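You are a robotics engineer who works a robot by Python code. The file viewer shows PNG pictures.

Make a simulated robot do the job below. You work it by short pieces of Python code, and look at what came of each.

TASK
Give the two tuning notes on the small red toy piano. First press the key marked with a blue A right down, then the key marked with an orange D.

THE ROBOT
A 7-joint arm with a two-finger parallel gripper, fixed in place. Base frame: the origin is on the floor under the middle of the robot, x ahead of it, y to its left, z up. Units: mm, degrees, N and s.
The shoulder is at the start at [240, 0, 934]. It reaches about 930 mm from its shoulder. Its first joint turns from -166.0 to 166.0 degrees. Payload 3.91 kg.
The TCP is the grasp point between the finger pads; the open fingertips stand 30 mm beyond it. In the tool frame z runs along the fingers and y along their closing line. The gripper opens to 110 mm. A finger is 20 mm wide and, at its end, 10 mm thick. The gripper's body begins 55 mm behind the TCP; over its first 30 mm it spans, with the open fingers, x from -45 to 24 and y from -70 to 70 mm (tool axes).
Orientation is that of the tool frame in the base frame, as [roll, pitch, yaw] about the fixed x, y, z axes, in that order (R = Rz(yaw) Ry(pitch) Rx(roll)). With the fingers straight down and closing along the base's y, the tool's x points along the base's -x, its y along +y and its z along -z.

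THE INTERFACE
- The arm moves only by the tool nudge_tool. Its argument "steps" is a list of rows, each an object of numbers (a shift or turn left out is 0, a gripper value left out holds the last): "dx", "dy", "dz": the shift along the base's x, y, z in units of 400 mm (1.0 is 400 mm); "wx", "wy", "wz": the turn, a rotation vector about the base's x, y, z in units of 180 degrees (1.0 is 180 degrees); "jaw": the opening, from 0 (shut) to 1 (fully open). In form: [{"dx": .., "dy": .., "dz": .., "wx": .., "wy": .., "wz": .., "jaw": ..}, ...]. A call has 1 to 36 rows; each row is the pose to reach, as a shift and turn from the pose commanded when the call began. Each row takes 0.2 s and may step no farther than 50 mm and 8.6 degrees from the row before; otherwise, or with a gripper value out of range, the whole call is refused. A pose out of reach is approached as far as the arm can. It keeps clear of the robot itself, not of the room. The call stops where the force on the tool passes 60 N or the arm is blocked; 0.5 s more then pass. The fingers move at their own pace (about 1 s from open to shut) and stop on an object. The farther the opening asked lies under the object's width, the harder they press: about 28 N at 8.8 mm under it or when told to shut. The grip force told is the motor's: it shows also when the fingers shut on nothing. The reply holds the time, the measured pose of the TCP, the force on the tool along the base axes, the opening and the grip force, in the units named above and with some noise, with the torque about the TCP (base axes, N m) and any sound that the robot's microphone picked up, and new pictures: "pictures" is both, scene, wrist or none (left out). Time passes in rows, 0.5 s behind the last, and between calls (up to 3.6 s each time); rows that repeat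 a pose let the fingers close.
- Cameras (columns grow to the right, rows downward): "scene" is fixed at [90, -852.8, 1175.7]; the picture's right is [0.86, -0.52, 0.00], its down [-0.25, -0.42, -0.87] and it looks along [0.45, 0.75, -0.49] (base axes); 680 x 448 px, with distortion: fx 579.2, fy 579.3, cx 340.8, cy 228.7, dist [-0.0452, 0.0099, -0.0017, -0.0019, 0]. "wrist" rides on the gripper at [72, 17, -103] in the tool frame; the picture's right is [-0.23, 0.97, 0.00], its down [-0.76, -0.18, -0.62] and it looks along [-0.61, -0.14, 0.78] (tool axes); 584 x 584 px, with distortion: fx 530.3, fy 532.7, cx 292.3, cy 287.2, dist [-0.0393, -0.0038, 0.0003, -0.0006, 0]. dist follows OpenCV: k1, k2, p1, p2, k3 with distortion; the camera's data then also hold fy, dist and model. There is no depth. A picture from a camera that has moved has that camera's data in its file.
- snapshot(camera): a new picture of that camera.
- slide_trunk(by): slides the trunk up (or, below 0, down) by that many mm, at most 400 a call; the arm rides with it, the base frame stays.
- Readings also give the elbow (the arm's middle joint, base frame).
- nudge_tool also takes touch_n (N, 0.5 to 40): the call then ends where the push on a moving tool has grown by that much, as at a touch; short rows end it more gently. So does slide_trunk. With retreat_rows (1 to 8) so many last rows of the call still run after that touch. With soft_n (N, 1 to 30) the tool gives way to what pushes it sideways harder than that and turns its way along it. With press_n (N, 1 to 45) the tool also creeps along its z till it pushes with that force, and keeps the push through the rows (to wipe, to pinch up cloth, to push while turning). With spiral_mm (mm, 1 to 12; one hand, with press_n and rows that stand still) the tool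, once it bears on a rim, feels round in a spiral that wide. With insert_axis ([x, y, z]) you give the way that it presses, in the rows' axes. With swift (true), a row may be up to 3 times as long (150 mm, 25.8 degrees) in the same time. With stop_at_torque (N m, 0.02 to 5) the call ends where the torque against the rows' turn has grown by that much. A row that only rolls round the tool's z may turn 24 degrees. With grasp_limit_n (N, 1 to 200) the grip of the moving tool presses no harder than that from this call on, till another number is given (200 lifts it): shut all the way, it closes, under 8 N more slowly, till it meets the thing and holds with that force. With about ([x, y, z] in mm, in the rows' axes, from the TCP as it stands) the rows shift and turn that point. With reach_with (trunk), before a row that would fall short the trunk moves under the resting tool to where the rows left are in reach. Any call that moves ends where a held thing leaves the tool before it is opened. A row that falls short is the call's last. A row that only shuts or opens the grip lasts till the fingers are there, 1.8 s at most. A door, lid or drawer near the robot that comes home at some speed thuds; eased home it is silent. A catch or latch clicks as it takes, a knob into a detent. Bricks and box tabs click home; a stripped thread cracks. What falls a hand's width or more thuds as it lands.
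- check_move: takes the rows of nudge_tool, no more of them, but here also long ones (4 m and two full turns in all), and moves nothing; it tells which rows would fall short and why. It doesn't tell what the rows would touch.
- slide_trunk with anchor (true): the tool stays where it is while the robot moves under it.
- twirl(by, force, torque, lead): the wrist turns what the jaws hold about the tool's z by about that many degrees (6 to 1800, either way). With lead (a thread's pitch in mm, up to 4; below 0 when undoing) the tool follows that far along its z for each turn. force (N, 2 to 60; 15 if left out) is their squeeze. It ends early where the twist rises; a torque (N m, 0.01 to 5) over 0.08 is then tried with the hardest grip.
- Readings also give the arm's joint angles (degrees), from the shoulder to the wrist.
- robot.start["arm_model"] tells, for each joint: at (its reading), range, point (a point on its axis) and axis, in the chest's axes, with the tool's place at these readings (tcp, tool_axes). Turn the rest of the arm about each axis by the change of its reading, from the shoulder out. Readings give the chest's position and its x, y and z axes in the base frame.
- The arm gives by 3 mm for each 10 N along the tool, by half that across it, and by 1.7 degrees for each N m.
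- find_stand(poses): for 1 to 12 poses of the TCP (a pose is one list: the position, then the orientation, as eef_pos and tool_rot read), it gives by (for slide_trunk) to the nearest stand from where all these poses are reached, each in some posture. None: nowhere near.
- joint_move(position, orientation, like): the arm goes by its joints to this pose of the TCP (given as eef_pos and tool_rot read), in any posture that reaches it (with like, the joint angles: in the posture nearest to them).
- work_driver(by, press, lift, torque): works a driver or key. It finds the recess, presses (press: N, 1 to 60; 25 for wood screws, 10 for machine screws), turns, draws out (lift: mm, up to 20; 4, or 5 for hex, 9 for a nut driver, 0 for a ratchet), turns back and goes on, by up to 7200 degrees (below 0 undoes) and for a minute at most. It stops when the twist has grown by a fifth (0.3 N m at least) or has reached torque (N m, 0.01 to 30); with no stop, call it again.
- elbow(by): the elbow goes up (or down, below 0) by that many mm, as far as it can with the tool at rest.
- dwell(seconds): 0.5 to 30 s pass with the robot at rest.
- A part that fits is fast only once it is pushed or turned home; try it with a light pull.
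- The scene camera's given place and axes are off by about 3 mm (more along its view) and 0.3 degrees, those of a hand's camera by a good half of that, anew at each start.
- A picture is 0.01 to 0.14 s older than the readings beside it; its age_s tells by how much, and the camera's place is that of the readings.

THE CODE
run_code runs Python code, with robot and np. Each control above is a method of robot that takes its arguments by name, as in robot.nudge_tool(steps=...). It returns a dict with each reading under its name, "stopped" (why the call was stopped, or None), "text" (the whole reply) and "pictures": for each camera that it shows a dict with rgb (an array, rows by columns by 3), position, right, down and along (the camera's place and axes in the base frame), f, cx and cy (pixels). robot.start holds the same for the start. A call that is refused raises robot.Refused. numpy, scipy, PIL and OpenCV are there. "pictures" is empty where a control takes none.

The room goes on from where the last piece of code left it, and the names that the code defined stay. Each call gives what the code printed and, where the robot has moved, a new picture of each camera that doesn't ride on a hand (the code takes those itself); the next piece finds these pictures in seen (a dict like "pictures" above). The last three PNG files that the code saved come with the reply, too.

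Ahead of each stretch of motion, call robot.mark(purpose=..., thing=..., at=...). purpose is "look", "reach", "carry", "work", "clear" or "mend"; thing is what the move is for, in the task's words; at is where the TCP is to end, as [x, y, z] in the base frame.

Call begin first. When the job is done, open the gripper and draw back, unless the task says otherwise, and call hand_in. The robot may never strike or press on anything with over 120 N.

Request:
begin()

```text
The code runs in /workdir/runs/start0.
t: 0.0
eef_pos: [285.1, -388.7, 887.3]
tool_rot: [-180.0, 0.0, -180.0]
wrist_force: [-0.4, 0.4, 0.5]
wrist_torque: [-0.02, -0.01, 0.03]
opening: 110.0
finger_force: 0.0
joint angles: [22.7, 98.0, 69.0, 119.8, -107.8, -103.8, -146.2]
elbow: [553.4, -167.2, 996.6]
trunk travel left (down, up): [-449.0, 233.0]
chest position: [140.9, 0.3, 934.2]
chest axes: [[1.0, 0.0004, 0.0], [-0.0004, 1.0, 0.0], [0.0, 0.0, 1.0]]
at 0 s; pictures: scene
```

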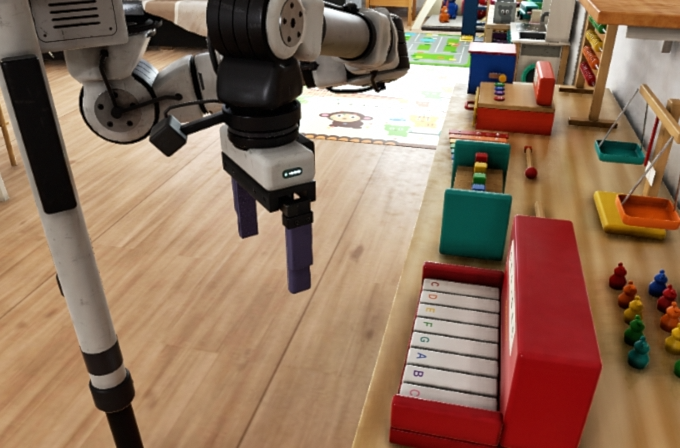

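```python
from PIL import Image
import cv2
print({k:v for k,v in robot.start.items() if k not in('pictures',)})
s=robot.snapshot(camera='scene'); w=robot.snapshot(camera='wrist')
S=s['pictures']['scene']; W=w['pictures']['wrist']
print({k:v for k,v in S.items() if k!='rgb'});print({k:v for k,v in W.items() if k!='rgb'})
Image.fromarray(S['rgb']).crop((370,200,620,448)).resize((1250,1240),Image.LANCZOS).save('a.png')
Image.fromarray(W['rgb']).save('b.png')
```

```text
{'stopped': None, 'text': 't: 0.0\neef_pos: [285.1, -388.7, 887.3]\ntool_rot: [-180.0, 0.0, -180.0]\nwrist_force: [-0.4, 0.4, 0.5]\nwrist_torque: [-0.02, -0.01, 0.03]\nopening: 110.0\nfinger_force: 0.0\njoint angles: [22.7, 98.0, 69.0, 119.8, -107.8, -103.8, -146.2]\nelbow: [553.4, -167.2, 996.6]\ntrunk travel left (down, up): [-449.0, 233.0]\nchest position: [140.9, 0.3, 934.2]\nchest axes: [[1.0, 0.0004, 0.0], [-0.0004, 1.0, 0.0], [0.0, 0.0, 1.0]]', 't': 0.0, 'eef_pos': [285.1, -388.7, 887.3], 'tool_rot': [-180.0, 0.0, -180.0], 'wrist_force': [-0.4, 0.4, 0.5], 'wrist_torque': [-0.02, -0.01, 0.03], 'opening': 110.0, 'finger_force': 0.0, 'joint angles': [22.7, 98.0, 69.0, 119.8, -107.8, -103.8, -146.2], 'elbow': [553.4, -167.2, 996.6], 'trunk travel left (down, up)': [-449.0, 233.0], 'chest position': [140.9, 0.3, 934.2], 'chest axes': [[1.0, 0.0004, 0.0], [-0.0004, 1.0, 0.0], [0.0, 0.0, 1.0]], 'arm_model': {'at': [22.69, 98.03, 69.02, 119.85, -107.85, -103.76, -146.22], 'range': [[-164.0, 164.0], [-66.0, 124.0], [-147.0, 147.0], [2.0, 147.0], [-164.0, 164.0], [-115.0, 115.0], [-172.0, 172.0]], 'point': [[100.0, 0.0, 100.0], [100.0, 0.0, 0.0], [198.7, -41.3, 15.1], [414.5, -167.2, 62.8], [342.4, -255.9, 100.7], [144.8, -388.2, 159.0], [144.8, -388.2, 89.0]], 'axis': [[0.0, 0.0, -1.0], [-0.3858, -0.9226, 0.0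], [0.9136, -0.382, 0.1396], [-0.0179, -0.3806, -0.9246], [-0.8071, -0.5403, 0.238], [-0.5563, 0.831, 0.0001], [-0.0002, 0.0, -1.0]], 'slides': [False, False, False, False, False, False, False], 'tcp': [144.8, -388.2, -46.0], 'tool_axes': [[-1.0, -0.0003, 0.0002], [-0.0003, 1.0, 0.0], [-0.0002, 0.0, -1.0]]}}
{'position': array([  90. , -852.8, 1175.7]), 'right': array([ 0.8565, -0.5161,  0.    ]), 'down': array([-0.2523, -0.4188, -0.8723]), 'along': array([ 0.4502,  0.7472, -0.4889]), 'f': 579.2, 'cx': 340.8, 'cy': 228.7, 'fy': 579.3, 'dist': array([-0.0452,  0.0099, -0.0017, -0.0019,  0.    ]), 'model': 'radial', 'age_s': 0.03}
{'position': array([ 212.2, -372.3,  992. ]), 'right': array([2.262e-01, 9.741e-01, 6.000e-04]), 'down': array([ 0.7625, -0.1775,  0.6221]), 'along': array([ 0.6061, -0.1403, -0.783 ]), 'f': 530.3, 'cx': 292.3, 'cy': 287.2, 'fy': 532.7, 'dist': array([-0.0393, -0.0038,  0.0003, -0.0006,  0.    ]), 'model': 'radial', 'age_s': 0.034}
at 0 s; pictures: a.png, b.png
```

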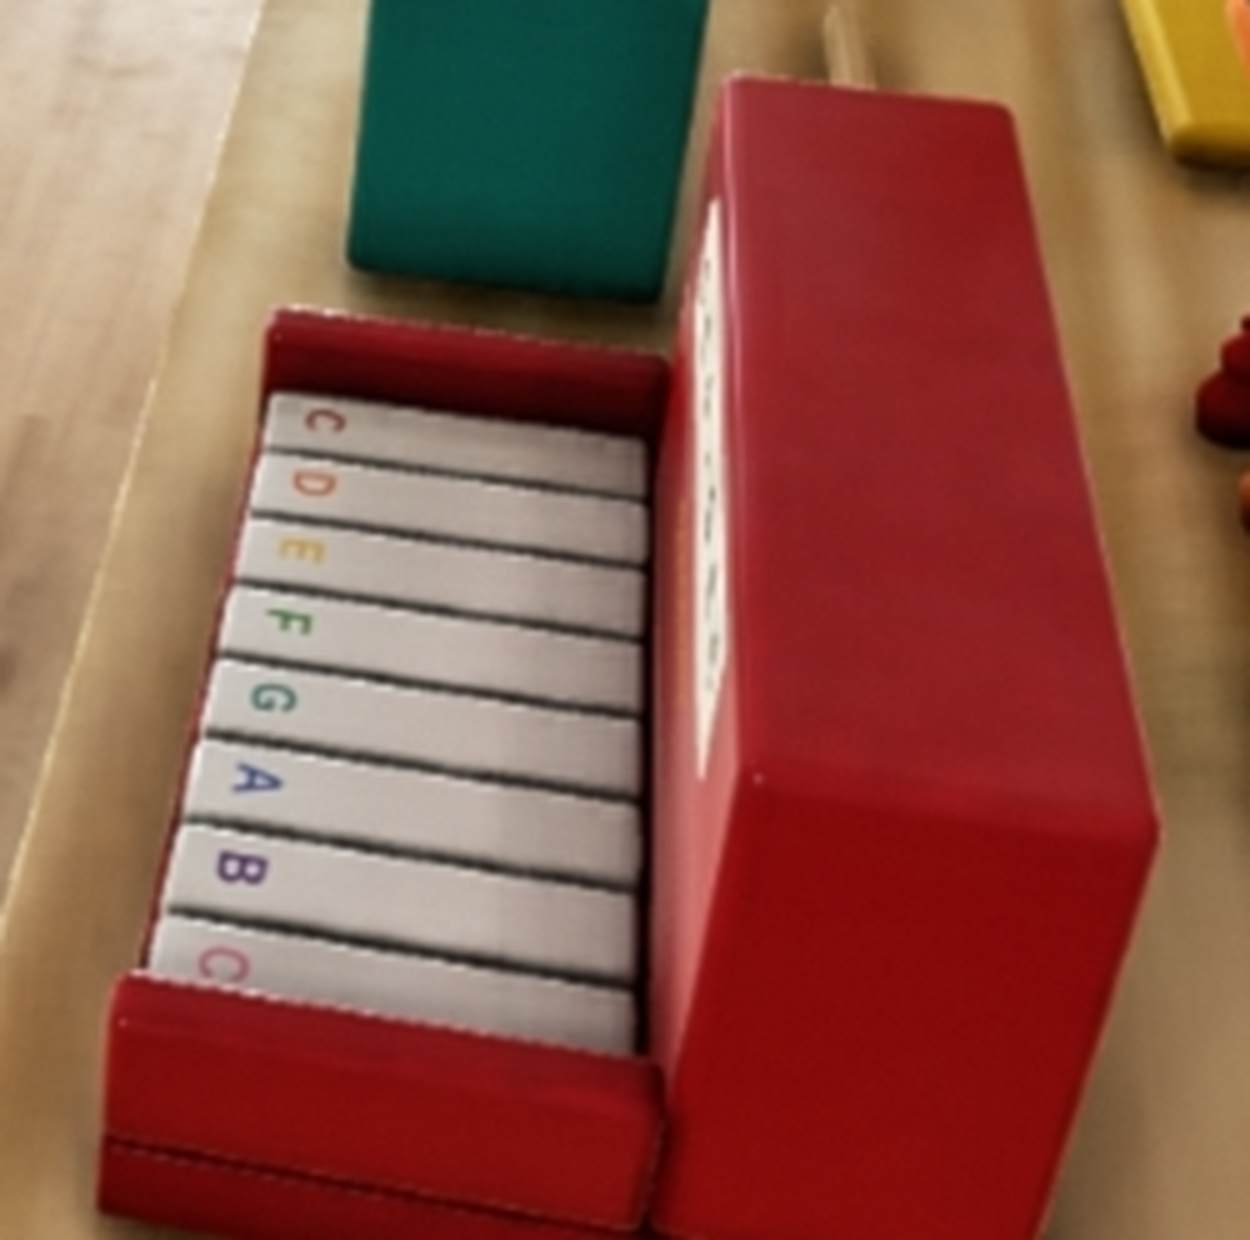

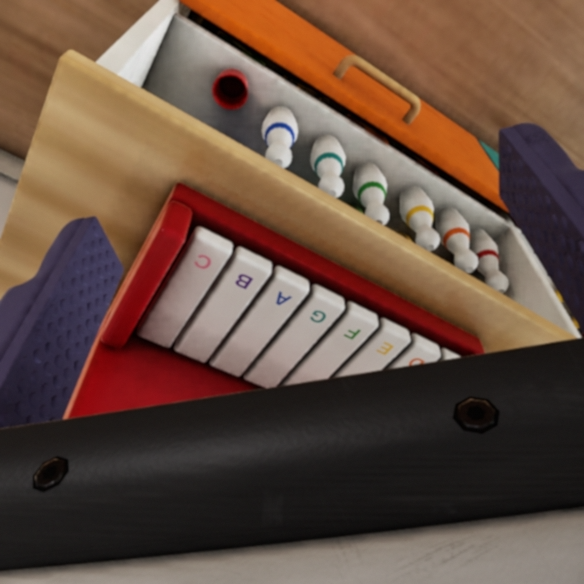

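```python
def ray(C,u,v):
    K=np.array([[C['f'],0,C['cx']],[0,C['fy'],C['cy']],[0,0,1.]])
    p=cv2.undistortPoints(np.array([[[u,v]]],float),K,np.array(C['dist'],float))[0,0]
    d=p[0]*np.array(C['right'])+p[1]*np.array(C['down'])+np.array(C['along'])
    return np.array(C['position'],float),d/np.linalg.norm(d)
def tri(obs):
    A=np.zeros((3,3));b=np.zeros(3);R=[ray(*o) for o in obs]
    for o,d in R:
        M=np.eye(3)-np.outer(d,d);A+=M;b+=M@o
    p=np.linalg.solve(A,b)
    return p,[np.linalg.norm(np.cross(p-o,d)) for o,d in R]
def proj(C,P):
    P=np.atleast_2d(P)-C['position'];X=np.stack([P@C['right'],P@C['down'],P@C['along']],1)
    K=np.array([[C['f'],0,C['cx']],[0,C['fy'],C['cy']],[0,0,1.]])
    return cv2.projectPoints(X,np.zeros(3),np.zeros(3),K,np.array(C['dist'],float))[0][:,0]
def onz(C,u,v,z):
    o,d=ray(C,u,v);return o+d*(z-o[2])/d[2]
def crop(C,box,k,name):
    im=Image.fromarray(C['rgb']).crop(box);im.resize((im.width*k,im.height*k),Image.BICUBIC).save(name)
crop(W,(130,200,490,420),4,'b.png')
sc=lambda x,y:(370+(x+.5)/5-.5,200+(y+.5)/5-.5)
L={'C2':((223,966),(202.5,261)),'B':((242,868),(243.5,281)),'A':((256,779),(283.5,298)),'G':((273,698),(317,316.5)),'F':((288,622),(352,334)),'E':((301,551),(385,349))}
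for k,(a,b) in L.items(): print(k,*tri([(S,*sc(*a)),(W,*b)]))
```

```text
C2 [ 410.34895262 -482.76125571  689.51510169] [np.float64(0.885946225868502), np.float64(0.885946225868409)]
B [ 433.723099   -459.62268872  689.58707521] [np.float64(0.7751127435191615), np.float64(0.7751127435193135)]
A [ 456.76385959 -435.4640981   688.36342741] [np.float64(0.8340838896138003), np.float64(0.8340838896137893)]
G [ 478.61718643 -414.5498589   689.93696112] [np.float64(0.546995394762754), np.float64(0.5469953947625513)]
F [ 502.25767612 -391.45664558  689.62881955] [np.float64(0.017025339628003695), np.float64(0.017025339627963938)]
E [ 525.33639861 -368.1668104   688.95471745] [np.float64(0.02415793585664815), np.float64(0.02415793585667315)]
at 0 s; pictures: b.png
```

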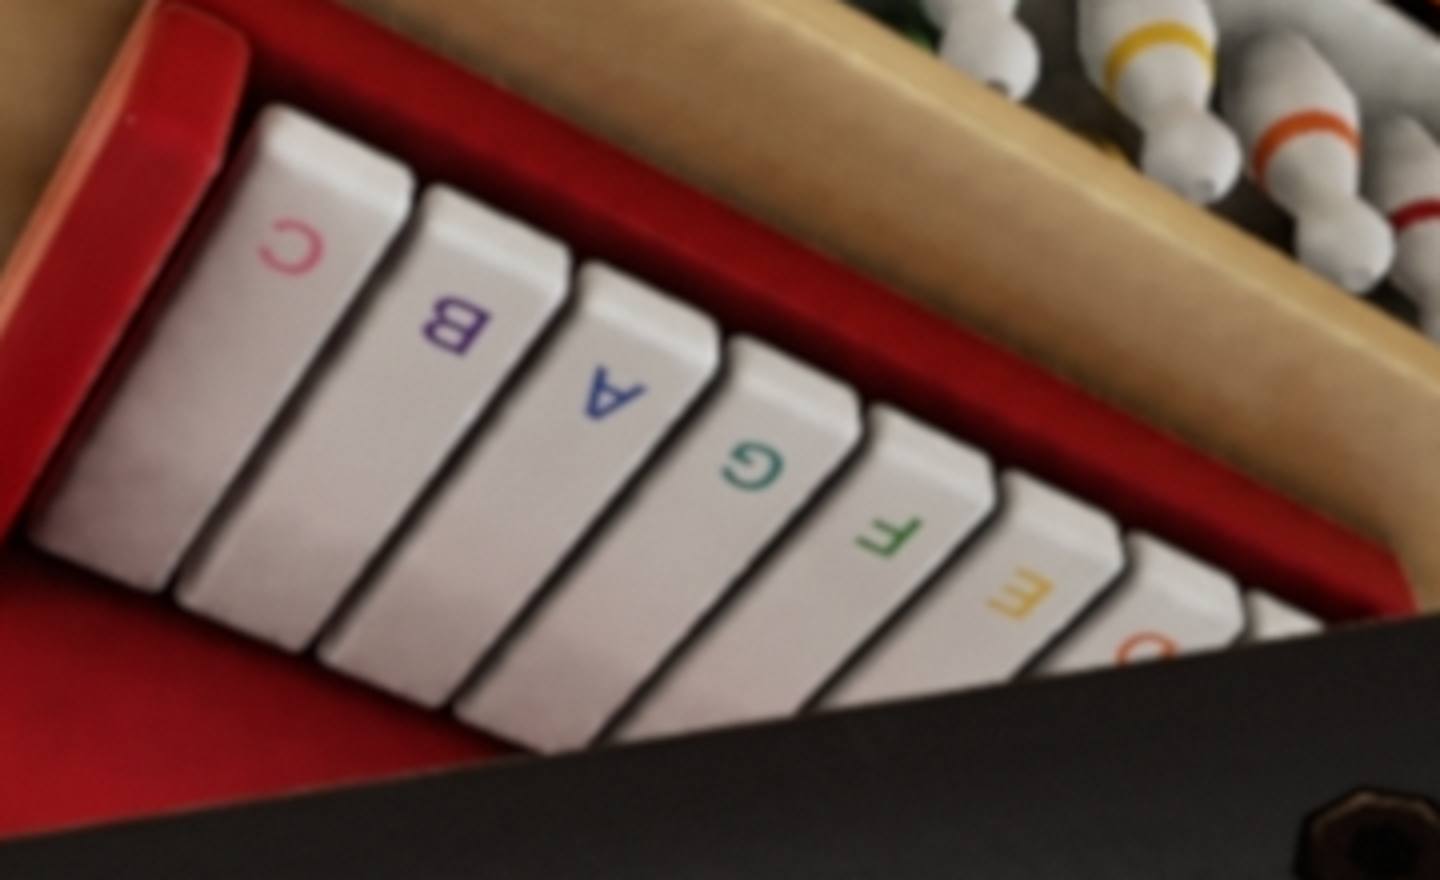

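```python
z0=689.4
u=np.array([np.cos(np.radians(45)),np.sin(np.radians(45)),0]); v=np.array([u[1],-u[0],0])  # u along keyboard to low notes, v toward the back
O=np.array([456.5,-436.5,z0])
def uv(p): return np.round([(p-O)@u,(p-O)@v,p[2]],1)
for n,a in {'D':(314,484),'C':(325,421),'A':(256,779),'gapAG front':(203,735),'gapAG back':(640,800),'gapAB front':(187,821),'gapAB back':(637,888),'gapDC f':(262,452),'gapDC b':(645,498),'gapDE f':(249,515),'gapDE b':(643,567)}.items():
    p=onz(S,*sc(*a),z0);print(n,p.round(1),uv(p))
# body front face assumed at key back ends
for n,a in {'top front near':(745,765),'top front far':(725,78)}.items():
    o,d=ray(S,*sc(*a))
    for z in (760,780,800,820): print(n,uv(onz(S,*sc(*a),z)))
def ortho(C,z,name,ur=(-110,220),vr=(-60,130),k=4):
    U,V=np.meshgrid(np.arange(ur[1],ur[0],-1/k),np.arange(vr[1],vr[0],-1/k))
    P=O+U[...,None]*u+V[...,None]*v;P[...,2]=z
    q=proj(C,P.reshape(-1,3)).reshape(U.shape+(2,)).astype(np.float32)
    im=cv2.remap(C['rgb'],q[...,0],q[...,1],cv2.INTER_CUBIC).copy()
    for a in range(-100,220,20):
        for b in range(-40,130,20):
            cv2.circle(im,(int((ur[1]-a)*k),int((vr[1]-b)*k)),4 if a==0 and b==0 else 2,(0,255,255),-1)
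    Image.fromarray(im).save(name);return im
a=ortho(S,z0,'a.png');b=ortho(W,z0,'b.png')
```

```text
D [ 547.8 -345.9  689.4] [1.286e+02 5.000e-01 6.894e+02]
C [ 570.4 -322.9  689.4] [1.609e+02 3.000e-01 6.894e+02]
A [ 457.  -435.9  689.4] [ 8.000e-01 -1.000e-01  6.894e+02]
gapAG front [ 455.7 -415.8  689.4] [ 14.1 -15.2 689.4]
gapAG back [ 533.1 -491.5  689.4] [ 15.2  93.  689.4]
gapAB front [ 433.3 -439.1  689.4] [-18.2 -14.5 689.4]
gapAB back [ 510.6 -513.6  689.4] [-16.2  92.8 689.4]
gapDC f [ 544.8 -325.7  689.4] [140.8 -15.9 689.4]
gapDC b [ 623.9 -400.3  689.4] [144.   92.7 689.4]
gapDE f [ 522.8 -348.   689.4] [109.5 -15.7 689.4]
gapDE b [ 600.6 -423.3  689.4] [111.2  92.6 689.4]
top front near [-50.9 106.5 760. ]
top front near [-75.1 103.  780. ]
top front near [-99.3  99.6 800. ]
top front near [-123.5   96.2  820. ]
top front far [271.8 106.3 760. ]
top front far [232.1 102.9 780. ]
top front far [192.4  99.5 800. ]
top front far [152.7  96.1 820. ]
at 0 s; pictures: a.png, b.png
```

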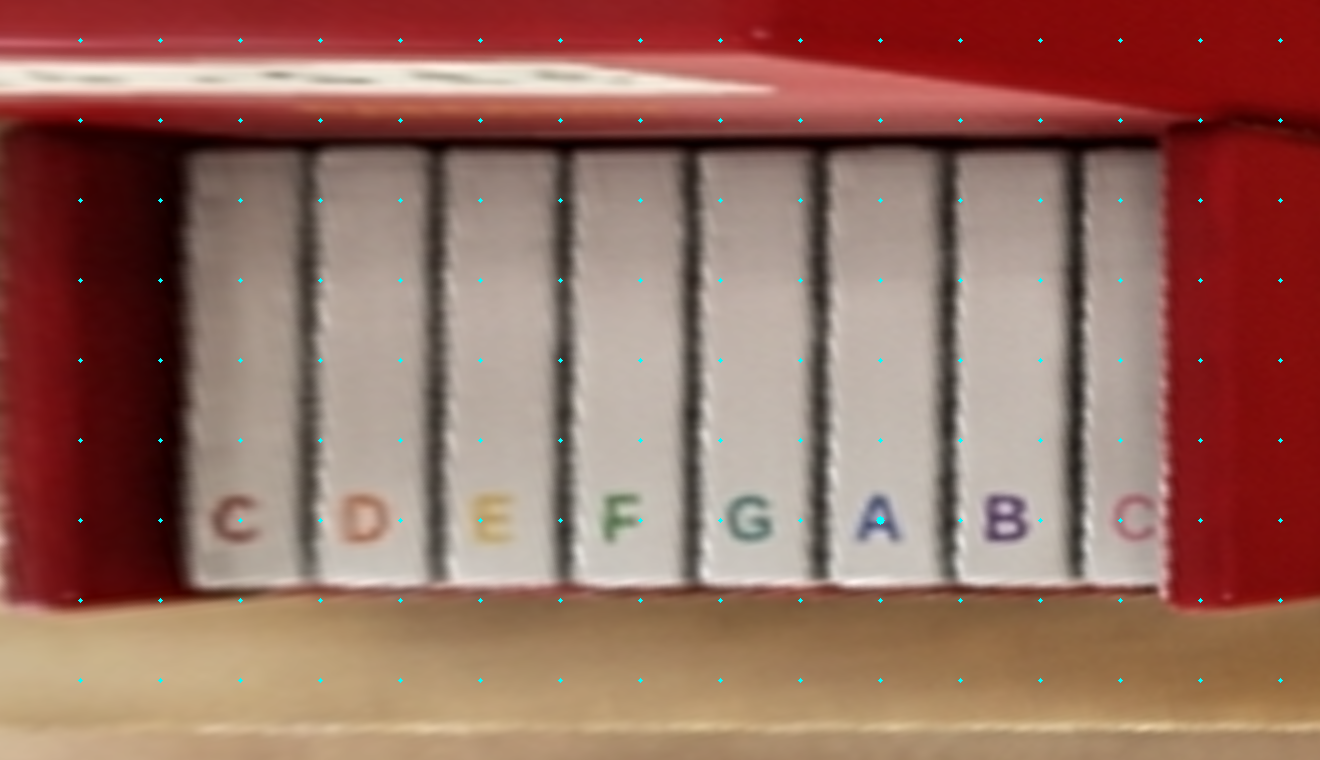

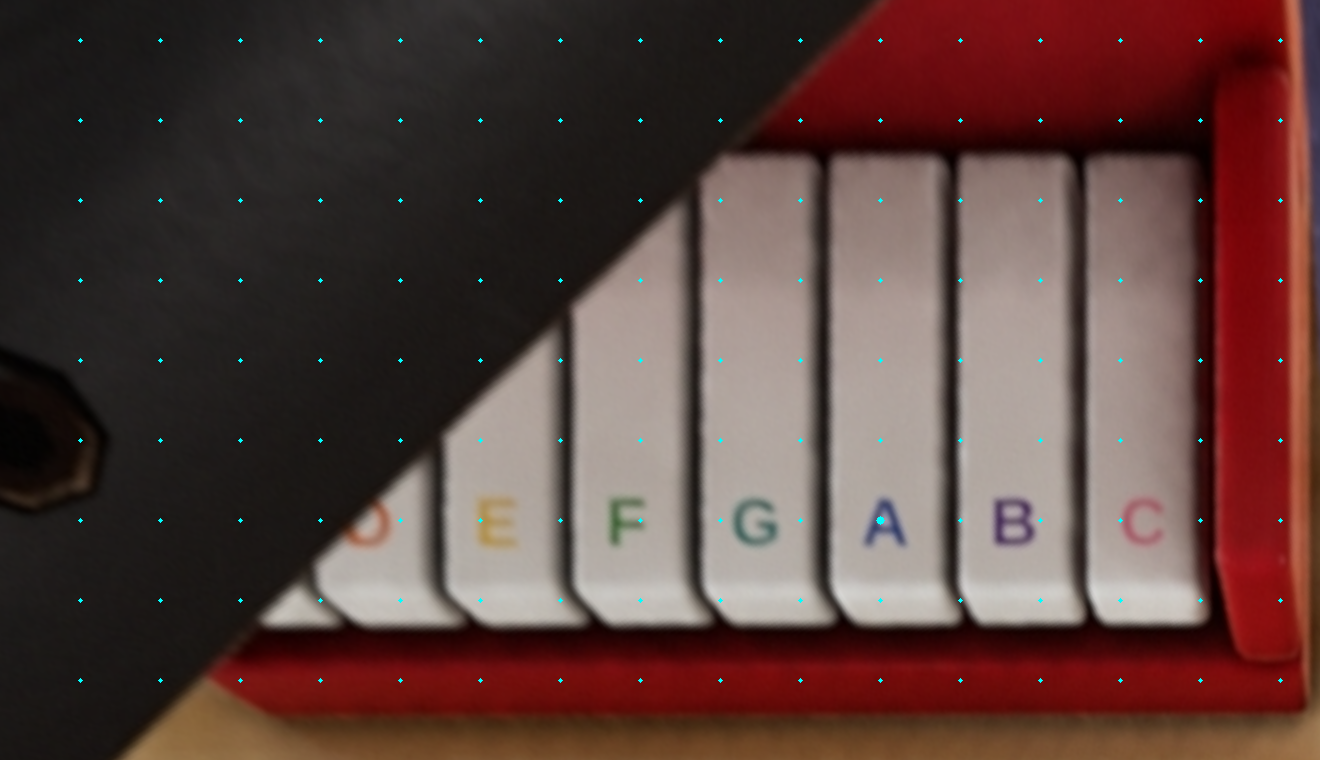

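```python
from scipy.spatial.transform import Rotation as Rot
np.set_printoptions(suppress=True,precision=2)
def row(d,w=(0,0,0),jaw=None):
    r=dict(dx=d[0]/400,dy=d[1]/400,dz=d[2]/400,wx=w[0]/180,wy=w[1]/180,wz=w[2]/180)
    r={k:float(x) for k,x in r.items()}
    if jaw is not None:r['jaw']=float(jaw)
    return r
p0=np.array(w['eef_pos'])
A=O-1.8*u+10*v; D=O+127*u+10*v
hA=A+[0,0,30+25]
n=12;rows=[]
for i in range(1,n+1):
    t=i/n;s_=t*t*(3-2*t)
    c=np.array([hA[0],hA[1],p0[2]-40])
    p=(1-s_)**2*p0+2*s_*(1-s_)*c+s_**2*hA
    rows.append(row(p-p0,(0,0,-45.4*s_),0))
print(hA,robot.check_move(steps=rows+[row(A+[0,0,15]-p0,(0,0,-45.4)),row(hA-p0,(0,0,-45.4)),row(D+[0,0,55]-p0,(0,0,-45.4)),row(D+[0,0,15]-p0,(0,0,-45.4))])['text'])
```

```text
Traceback (most recent call last):
  File "code4", line 9, in <module>
    p0=np.array(w['eef_pos'])
                ~^^^^^^^^^^^
KeyError: 'eef_pos'
at 0 s; pictures: none, as the robot has not moved
```

```python
p0=np.array(robot.start['eef_pos'])
A=O-1.8*u+10*v; D=O+127*u+10*v
hA=A+[0,0,30+25]
n=12;rows=[]
for i in range(1,n+1):
    t=i/n;s_=t*t*(3-2*t)
    c=np.array([hA[0],hA[1],p0[2]-40])
    p=(1-s_)**2*p0+2*s_*(1-s_)*c+s_**2*hA
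    rows.append(row(p-p0,(0,0,-45.4*s_),0))
print([round(400*np.linalg.norm([b[k]-a[k] for k in('dx','dy','dz')])) for a,b in zip(rows,rows[1:])])
print(hA,robot.check_move(steps=rows+[row(A+[0,0,15]-p0,(0,0,-45.4)),row(hA-p0,(0,0,-45.4)),row(D+[0,0,55]-p0,(0,0,-45.4)),row(D+[0,0,15]-p0,(0,0,-45.4))]))
```

```text
[20, 28, 32, 33, 31, 27, 24, 20, 16, 11, 4]
[ 462.3  -444.84  744.4 ] {'stopped': None, 'text': 'every row is in reach', 'every row is in reach': '', 'pictures': {}}
at 0 s; pictures: scene
```

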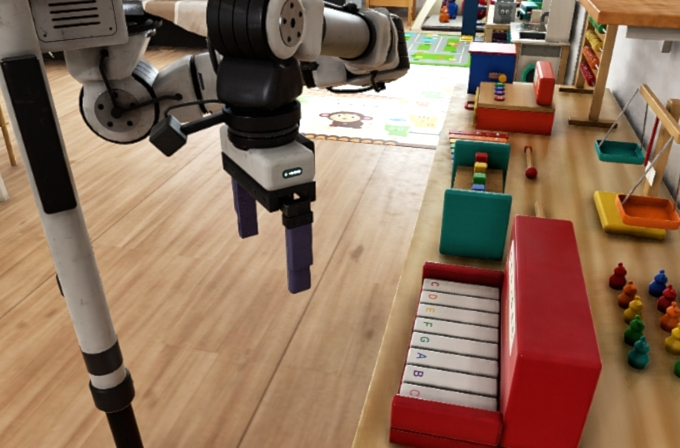

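```python
robot.mark(purpose='reach',thing='key marked with a blue A',at=hA.tolist())
r=robot.nudge_tool(steps=rows,pictures='both');print(r['text'])
W1=r['pictures']['wrist'];S1=r['pictures']['scene']
crop(W1,(0,0,584,584),2,'b.png');crop(S1,(360,220,560,448),5,'a.png')
_=ortho(W1,z0,'c.png')
```

```text
t: 2.8
eef_pos: [464.2, -443.6, 745.8]
tool_rot: [179.8, -0.2, 134.7]
wrist_force: [0.1, -0.3, 0.3]
wrist_torque: [0.03, 0.01, 0.01]
opening: 0.0
finger_force: 13.9
joint angles: [11.2, 88.5, 86.3, 104.2, -89.5, -94.2, -70.2]
elbow: [589.2, -104.8, 926.5]
joints allow a turn about the tool's z of: [240.0, -100.0]
trunk travel left (down, up): [-449.0, 233.0]
chest position: [140.2, 0.6, 933.5]
chest axes: [[1.0, 0.0, 0.0], [0.0, 1.0, 0.0], [0.0, 0.0, 1.0]]
at 3 s; pictures: scene, b.png, a.png, c.png
```

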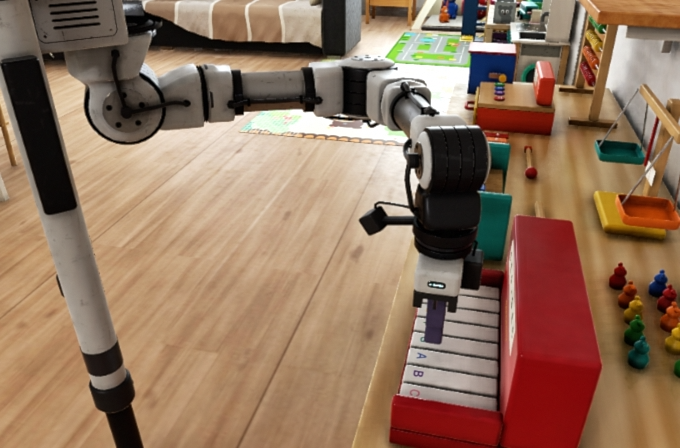

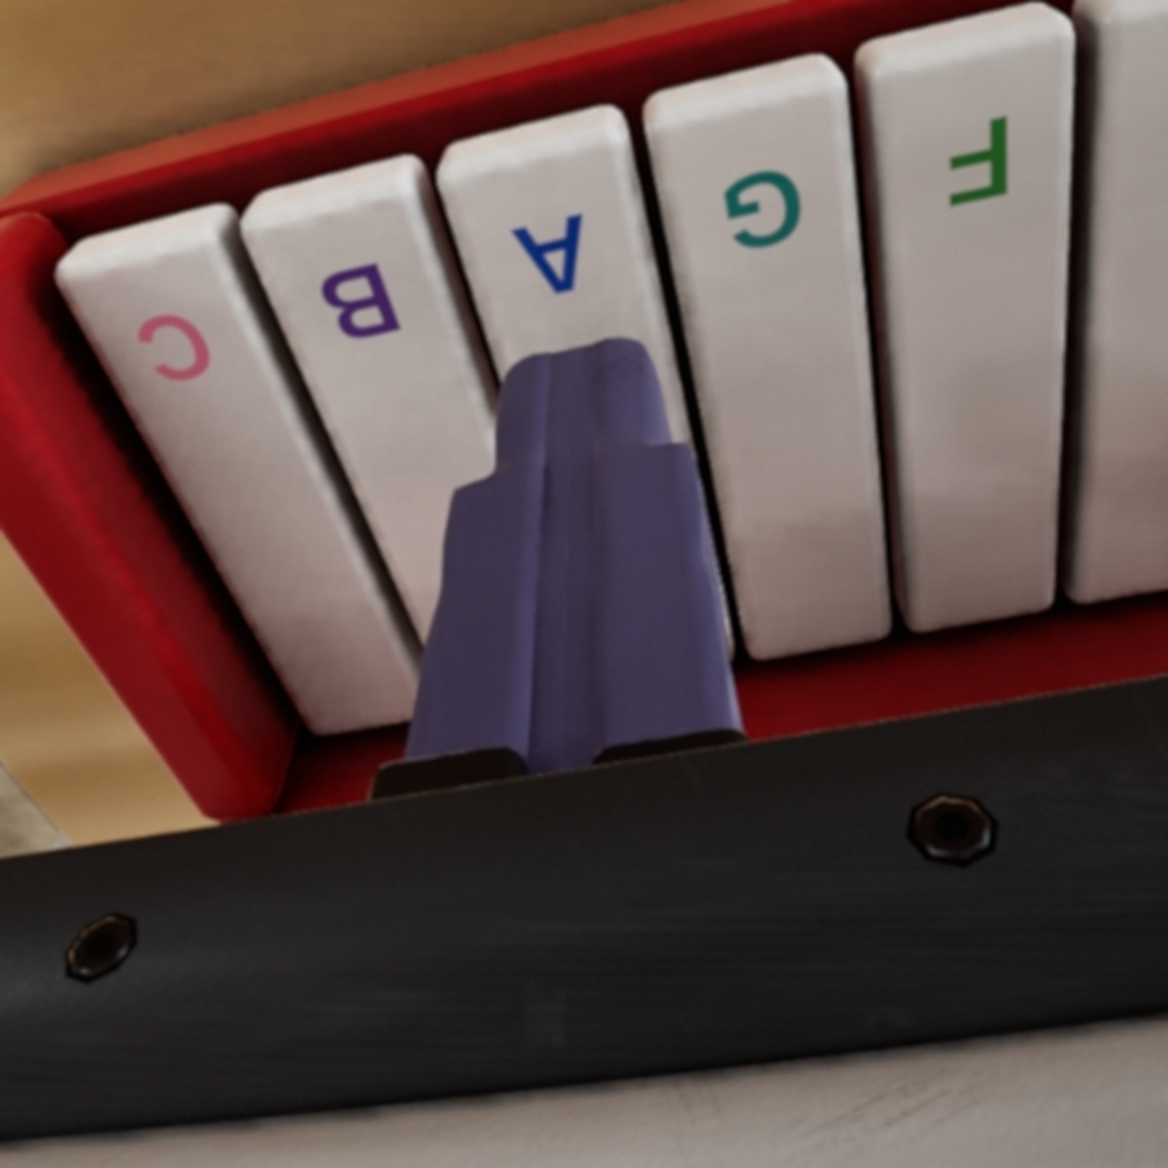

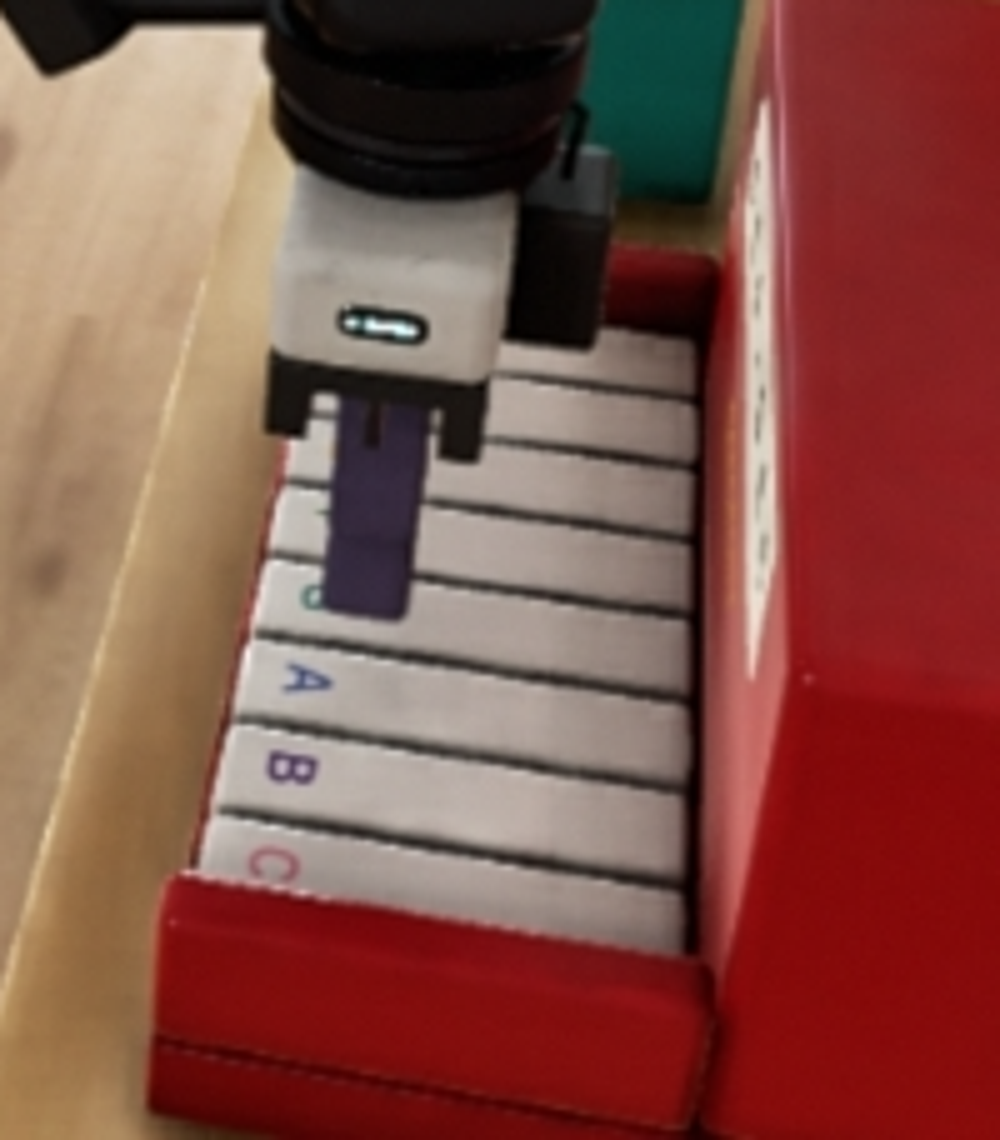

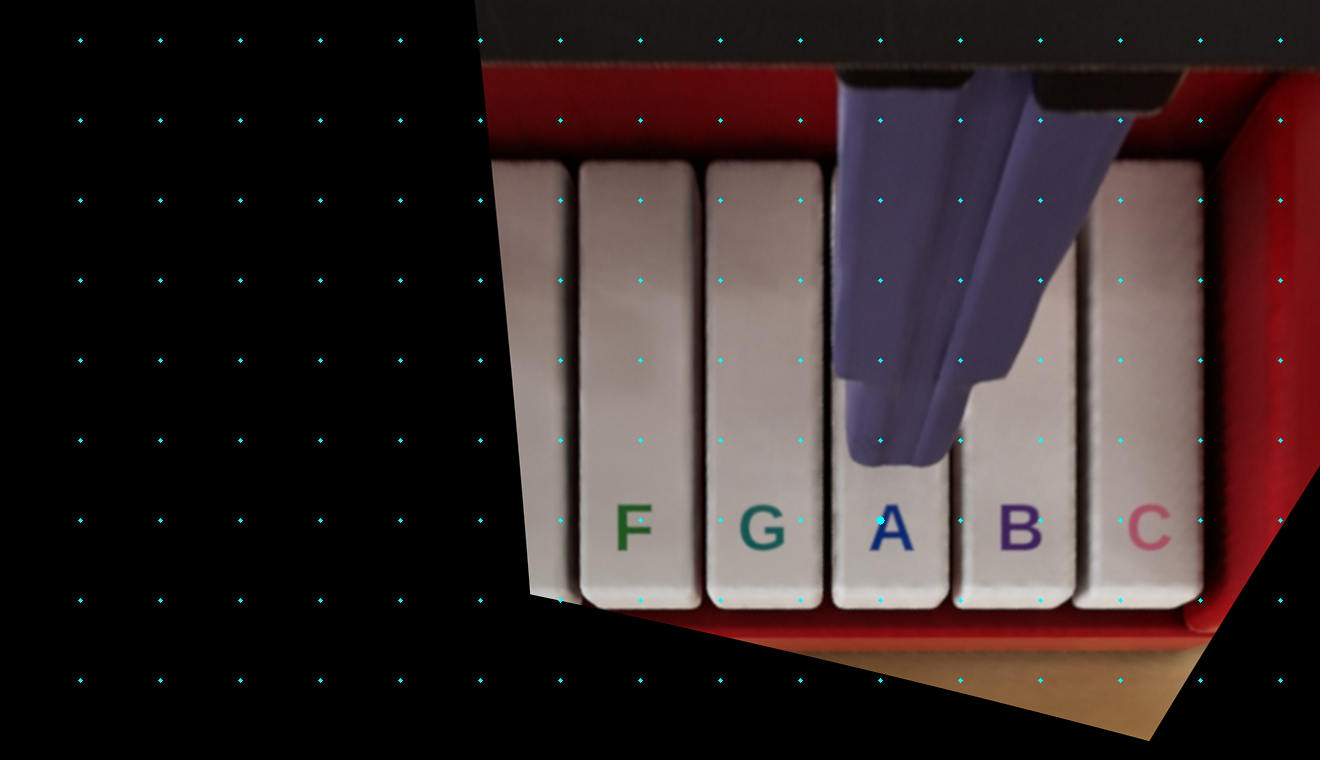

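```python
W2=robot.snapshot(camera='wrist')['pictures']['wrist']
print(W1['position'],W2['position'],W1['along'],W2['along'])
R1=Rot.from_euler('xyz',r['tool_rot'],degrees=True).as_matrix();p1=np.array(r['eef_pos'])
ct=R1.T@(W1['position']-p1);print('cam in tool',ct)
B1=np.stack([W1[k] for k in('right','down','along')],1);B2=np.stack([W2[k] for k in('right','down','along')],1)
R2=B2@B1.T@R1;p2=W2['position']-R2@ct
print('tcp',p2,uv(p2),'tip',uv(p2+R2@[0,0,30]))
im=cv2.resize(W2['rgb'],None,fx=2,fy=2,interpolation=cv2.INTER_CUBIC)
T=np.array([p2+R2@[10,y,30] for y in(-10,0,10)])
for q in proj(W2,T):cv2.circle(im,tuple(np.round(q*2+.5).astype(int).tolist()),4,(255,255,0),-1)
T[:,2]=z0
for q in proj(W2,T):cv2.circle(im,tuple(np.round(q*2+.5).astype(int).tolist()),4,(0,255,0),-1)
Image.fromarray(im).save('b.png');_=ortho(W2,z0,'c.png')
```

```text
[ 423.7 -381.1  848.1] [ 423.7 -381.1  848.1] [ 0.33 -0.53 -0.78] [ 0.33 -0.53 -0.78]
cam in tool [  73.27   15.53 -101.99]
tcp [ 464.19 -443.61  745.8 ] [  0.4  10.5 745.8] tip [  0.5  10.4 715.8]
at 3 s; pictures: b.png, c.png
```

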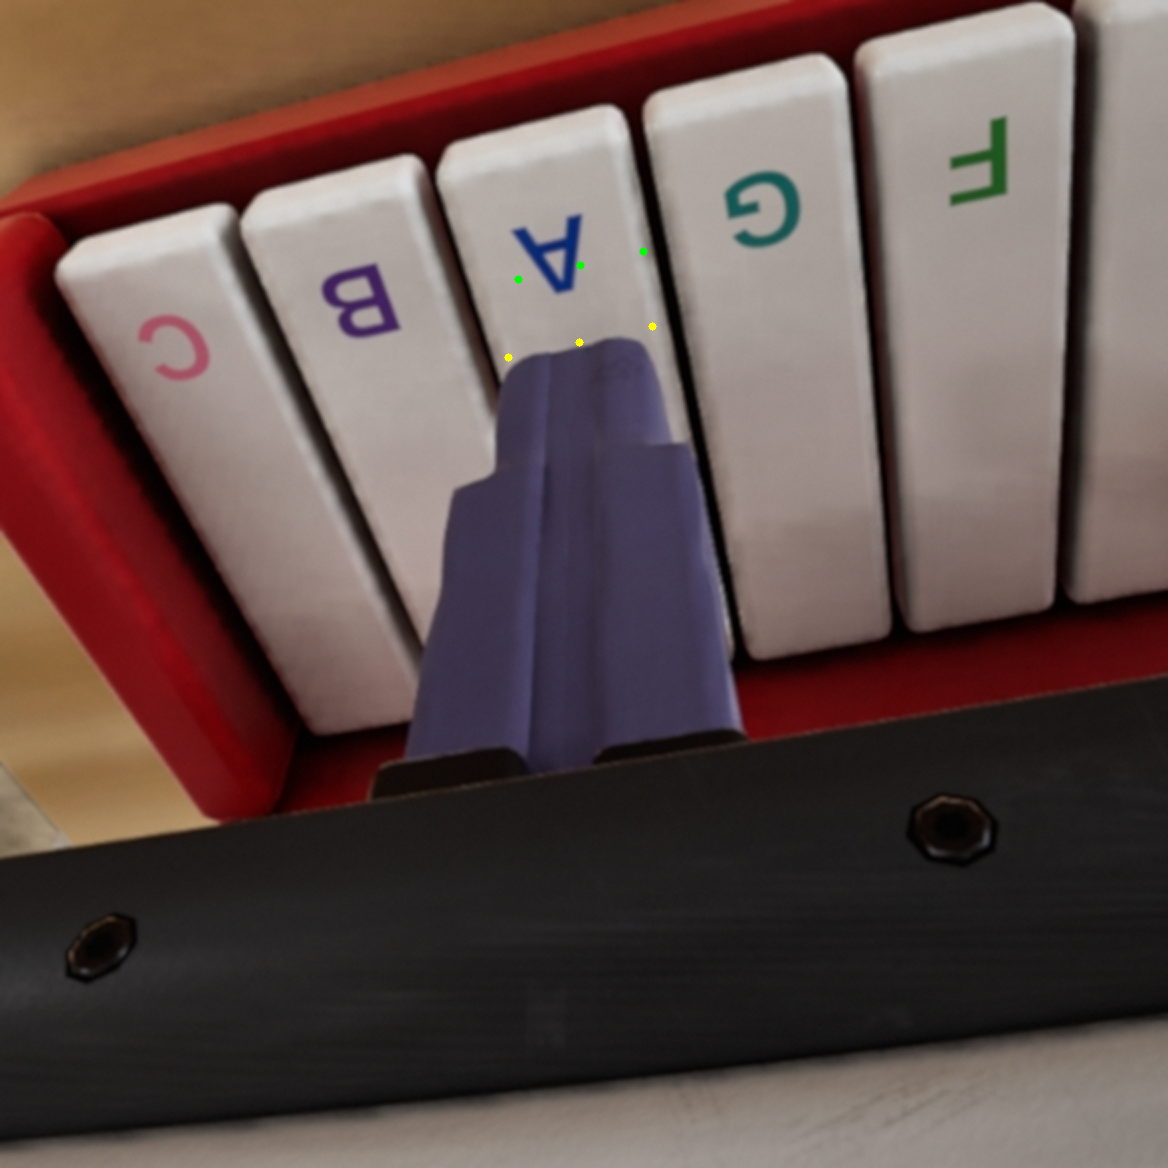

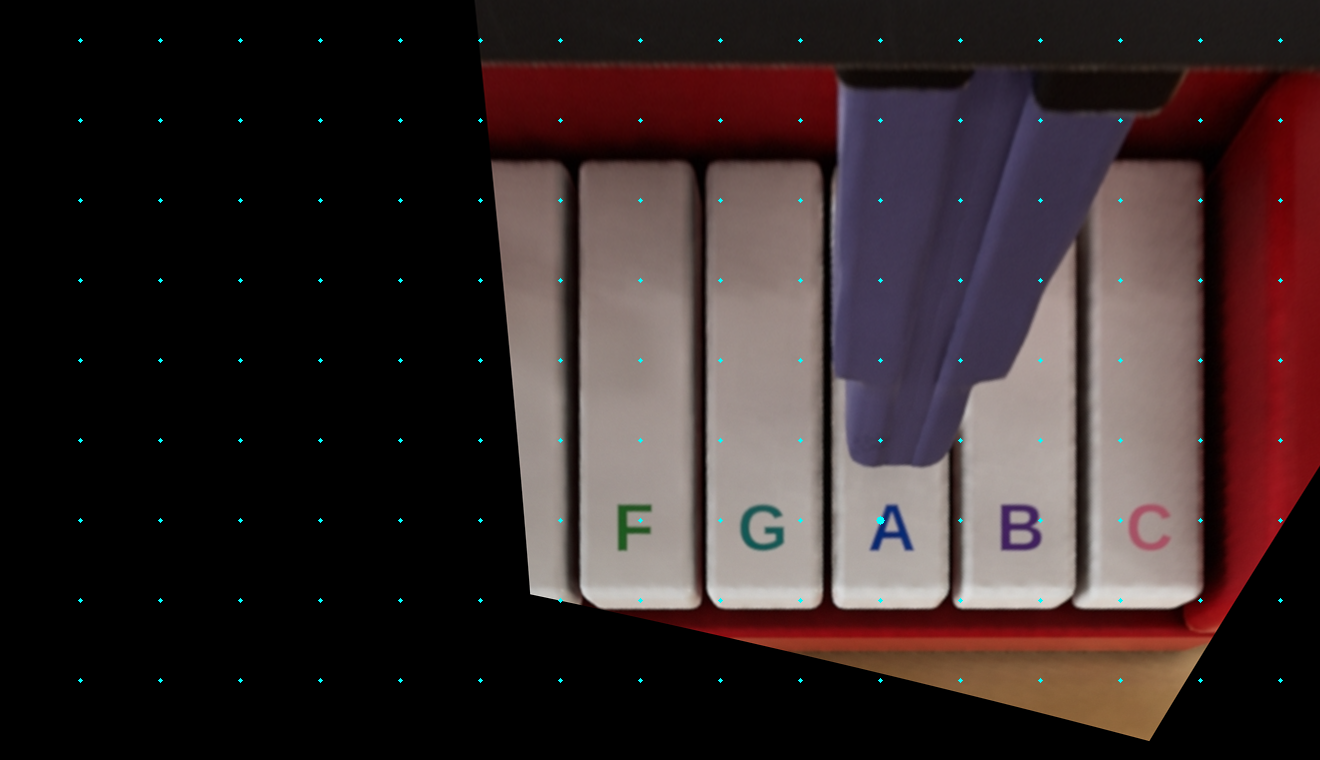

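```python
robot.mark(purpose='work',thing='key marked with a blue A',at=(A+[0,0,19]).tolist())
zs=[4.8,9.6,14.4,19.2,23]+list(np.arange(25.5,46,2.5))
rows=[row(-2.5*u*min(1,z/14.4)+[0,0,-z]) for z in zs]
r=robot.nudge_tool(steps=rows,touch_n=6,pictures='both');print(r['text'],r['stopped']);print(uv(np.array(r['eef_pos'])))
W3=r['pictures']['wrist'];S3=r['pictures']['scene']
crop(W3,(0,0,584,584),2,'b.png');crop(S3,(360,220,560,448),5,'a.png')
```

```text
t: 5.8
eef_pos: [460.7, -446.7, 711.4]
tool_rot: [179.8, 0.0, 135.1]
wrist_force: [0.0, 1.1, 0.5]
wrist_torque: [0.01, 0.02, 0.03]
opening: 0.0
finger_force: 13.9
joint angles: [11.7, 85.8, 89.5, 104.0, -86.0, -91.6, -70.6]
elbow: [583.2, -107.3, 909.5]
joints allow a turn about the tool's z of: [240.0, -100.0]
trunk travel left (down, up): [-450.0, 232.0]
chest position: [139.4, -0.1, 934.8]
chest axes: [[1.0, 0.0, 0.0001], [0.0, 1.0, 0.0], [-0.0001, 0.0, 1.0]]
heard: click
stopped in row 13: the force on the tool changed by as much as was asked; the commanded pose now lies on the row's line, as far along as the tool got stopped in row 13: the force on the tool changed by as much as was asked; the commanded pose now lies on the row's line, as far along as the tool got
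[ -4.2  10.2 711.4]
at 6 s; pictures: scene, b.png, a.png
```

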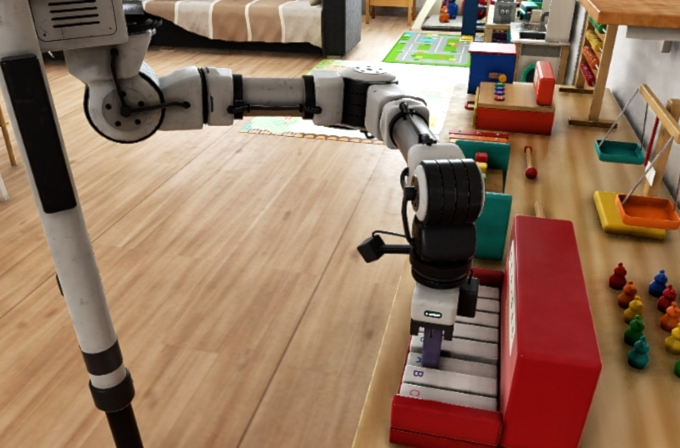

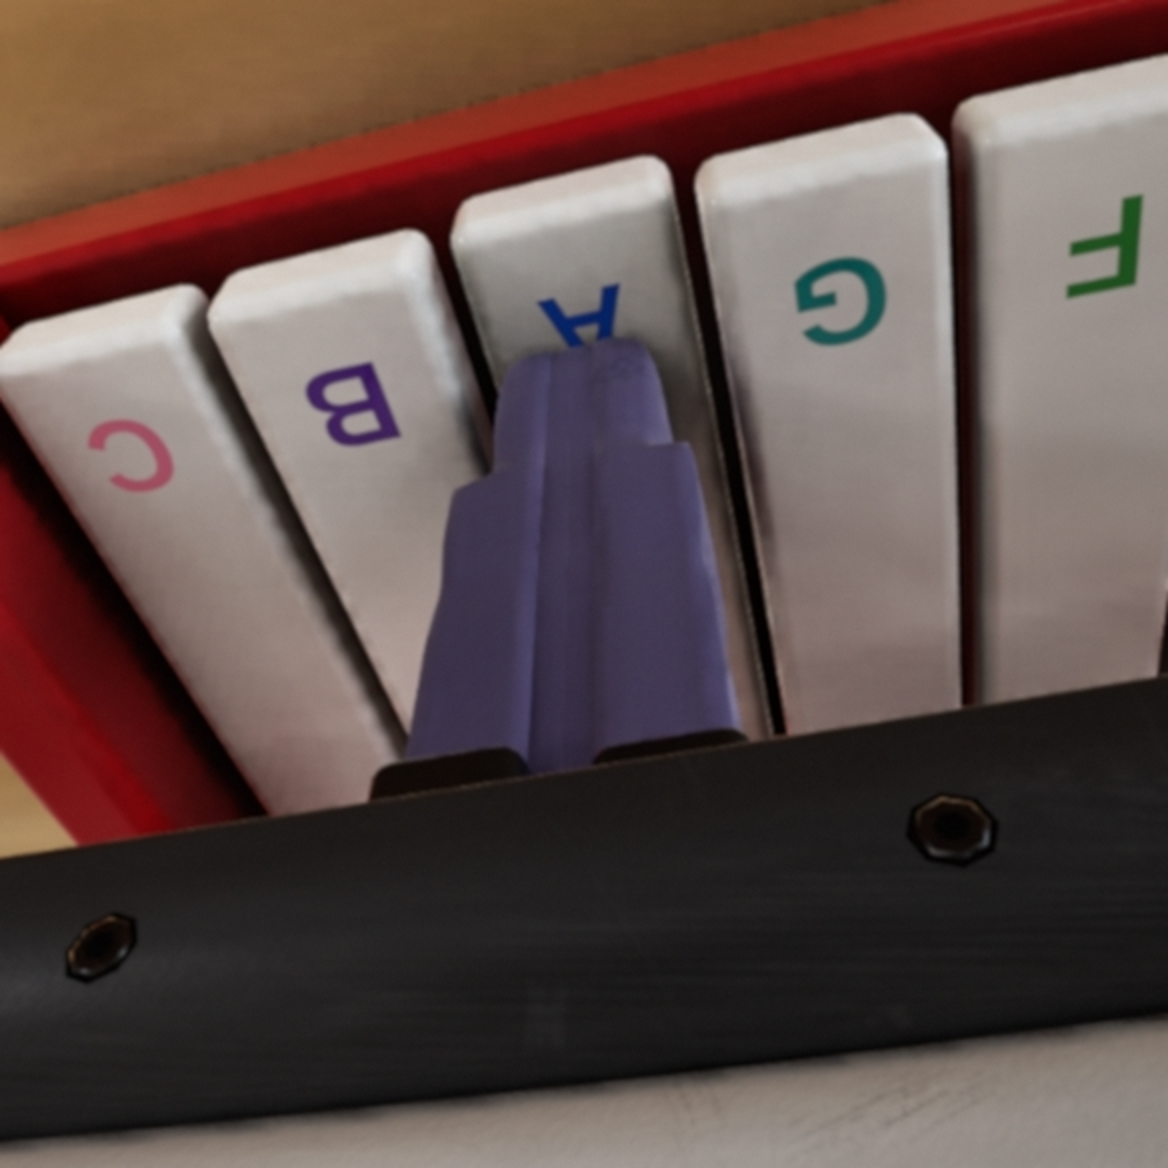

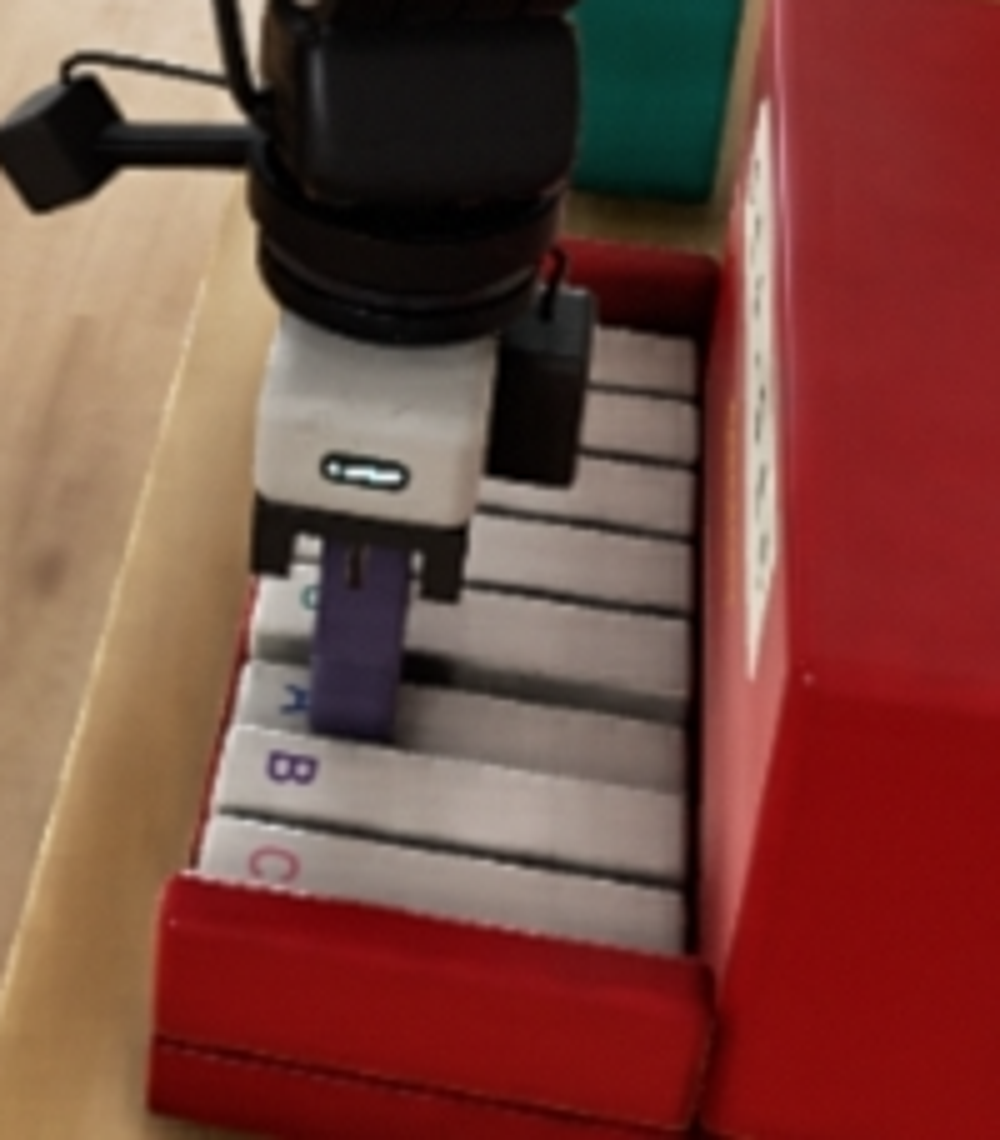

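```python
D=O+126.9*u+10*v;hD=D+[0,0,30+22]
robot.mark(purpose='reach',thing='key marked with an orange D',at=hD.tolist())
du=126.9+4.3;dz=hD[2]-711.4
path=[(0,8),(0,20),(.06,32),(.24,40),(.5,42),(.76,40),(.93,35),(1,dz)]
rows=[row(f*du*u+[0,0,z]) for f,z in path]
r=robot.nudge_tool(steps=rows,pictures='both');print(r['text'],r['stopped']);print(uv(np.array(r['eef_pos'])))
W4=r['pictures']['wrist'];S4=r['pictures']['scene']
R2=Rot.from_euler('xyz',r['tool_rot'],degrees=True).as_matrix();p2=np.array(r['eef_pos'])
im=cv2.resize(W4['rgb'],None,fx=2,fy=2,interpolation=cv2.INTER_CUBIC)
T=np.array([p2+R2@[10,y,30] for y in(-10,0,10)]);print(uv(T[1]))
for q in proj(W4,T):cv2.circle(im,tuple(np.round(q*2+.5).astype(int).tolist()),4,(255,255,0),-1)
T[:,2]=z0
for q in proj(W4,T):cv2.circle(im,tuple(np.round(q*2+.5).astype(int).tolist()),4,(0,255,0),-1)
Image.fromarray(im).save('b.png');_=ortho(W4,z0,'c.png')
```

```text
t: 7.8
eef_pos: [549.9, -352.8, 741.2]
tool_rot: [179.9, 0.0, 134.5]
wrist_force: [0.0, 0.4, -0.3]
wrist_torque: [0.03, 0.04, 0.01]
opening: 0.0
finger_force: 14.4
joint angles: [-6.4, 86.8, 86.2, 110.1, -88.3, -94.7, -58.0]
elbow: [602.9, 3.2, 918.8]
joints allow a turn about the tool's z of: [230.0, -110.0]
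trunk travel left (down, up): [-450.0, 232.0]
chest position: [139.4, -0.1, 934.4]
chest axes: [[1.0, 0.0, 0.0], [0.0, 1.0, 0.0], [0.0, 0.0, 1.0]] None
[125.2   6.9 741.2]
[125.4  -3.1 711.2]
at 8 s; pictures: scene, b.png, c.png
```

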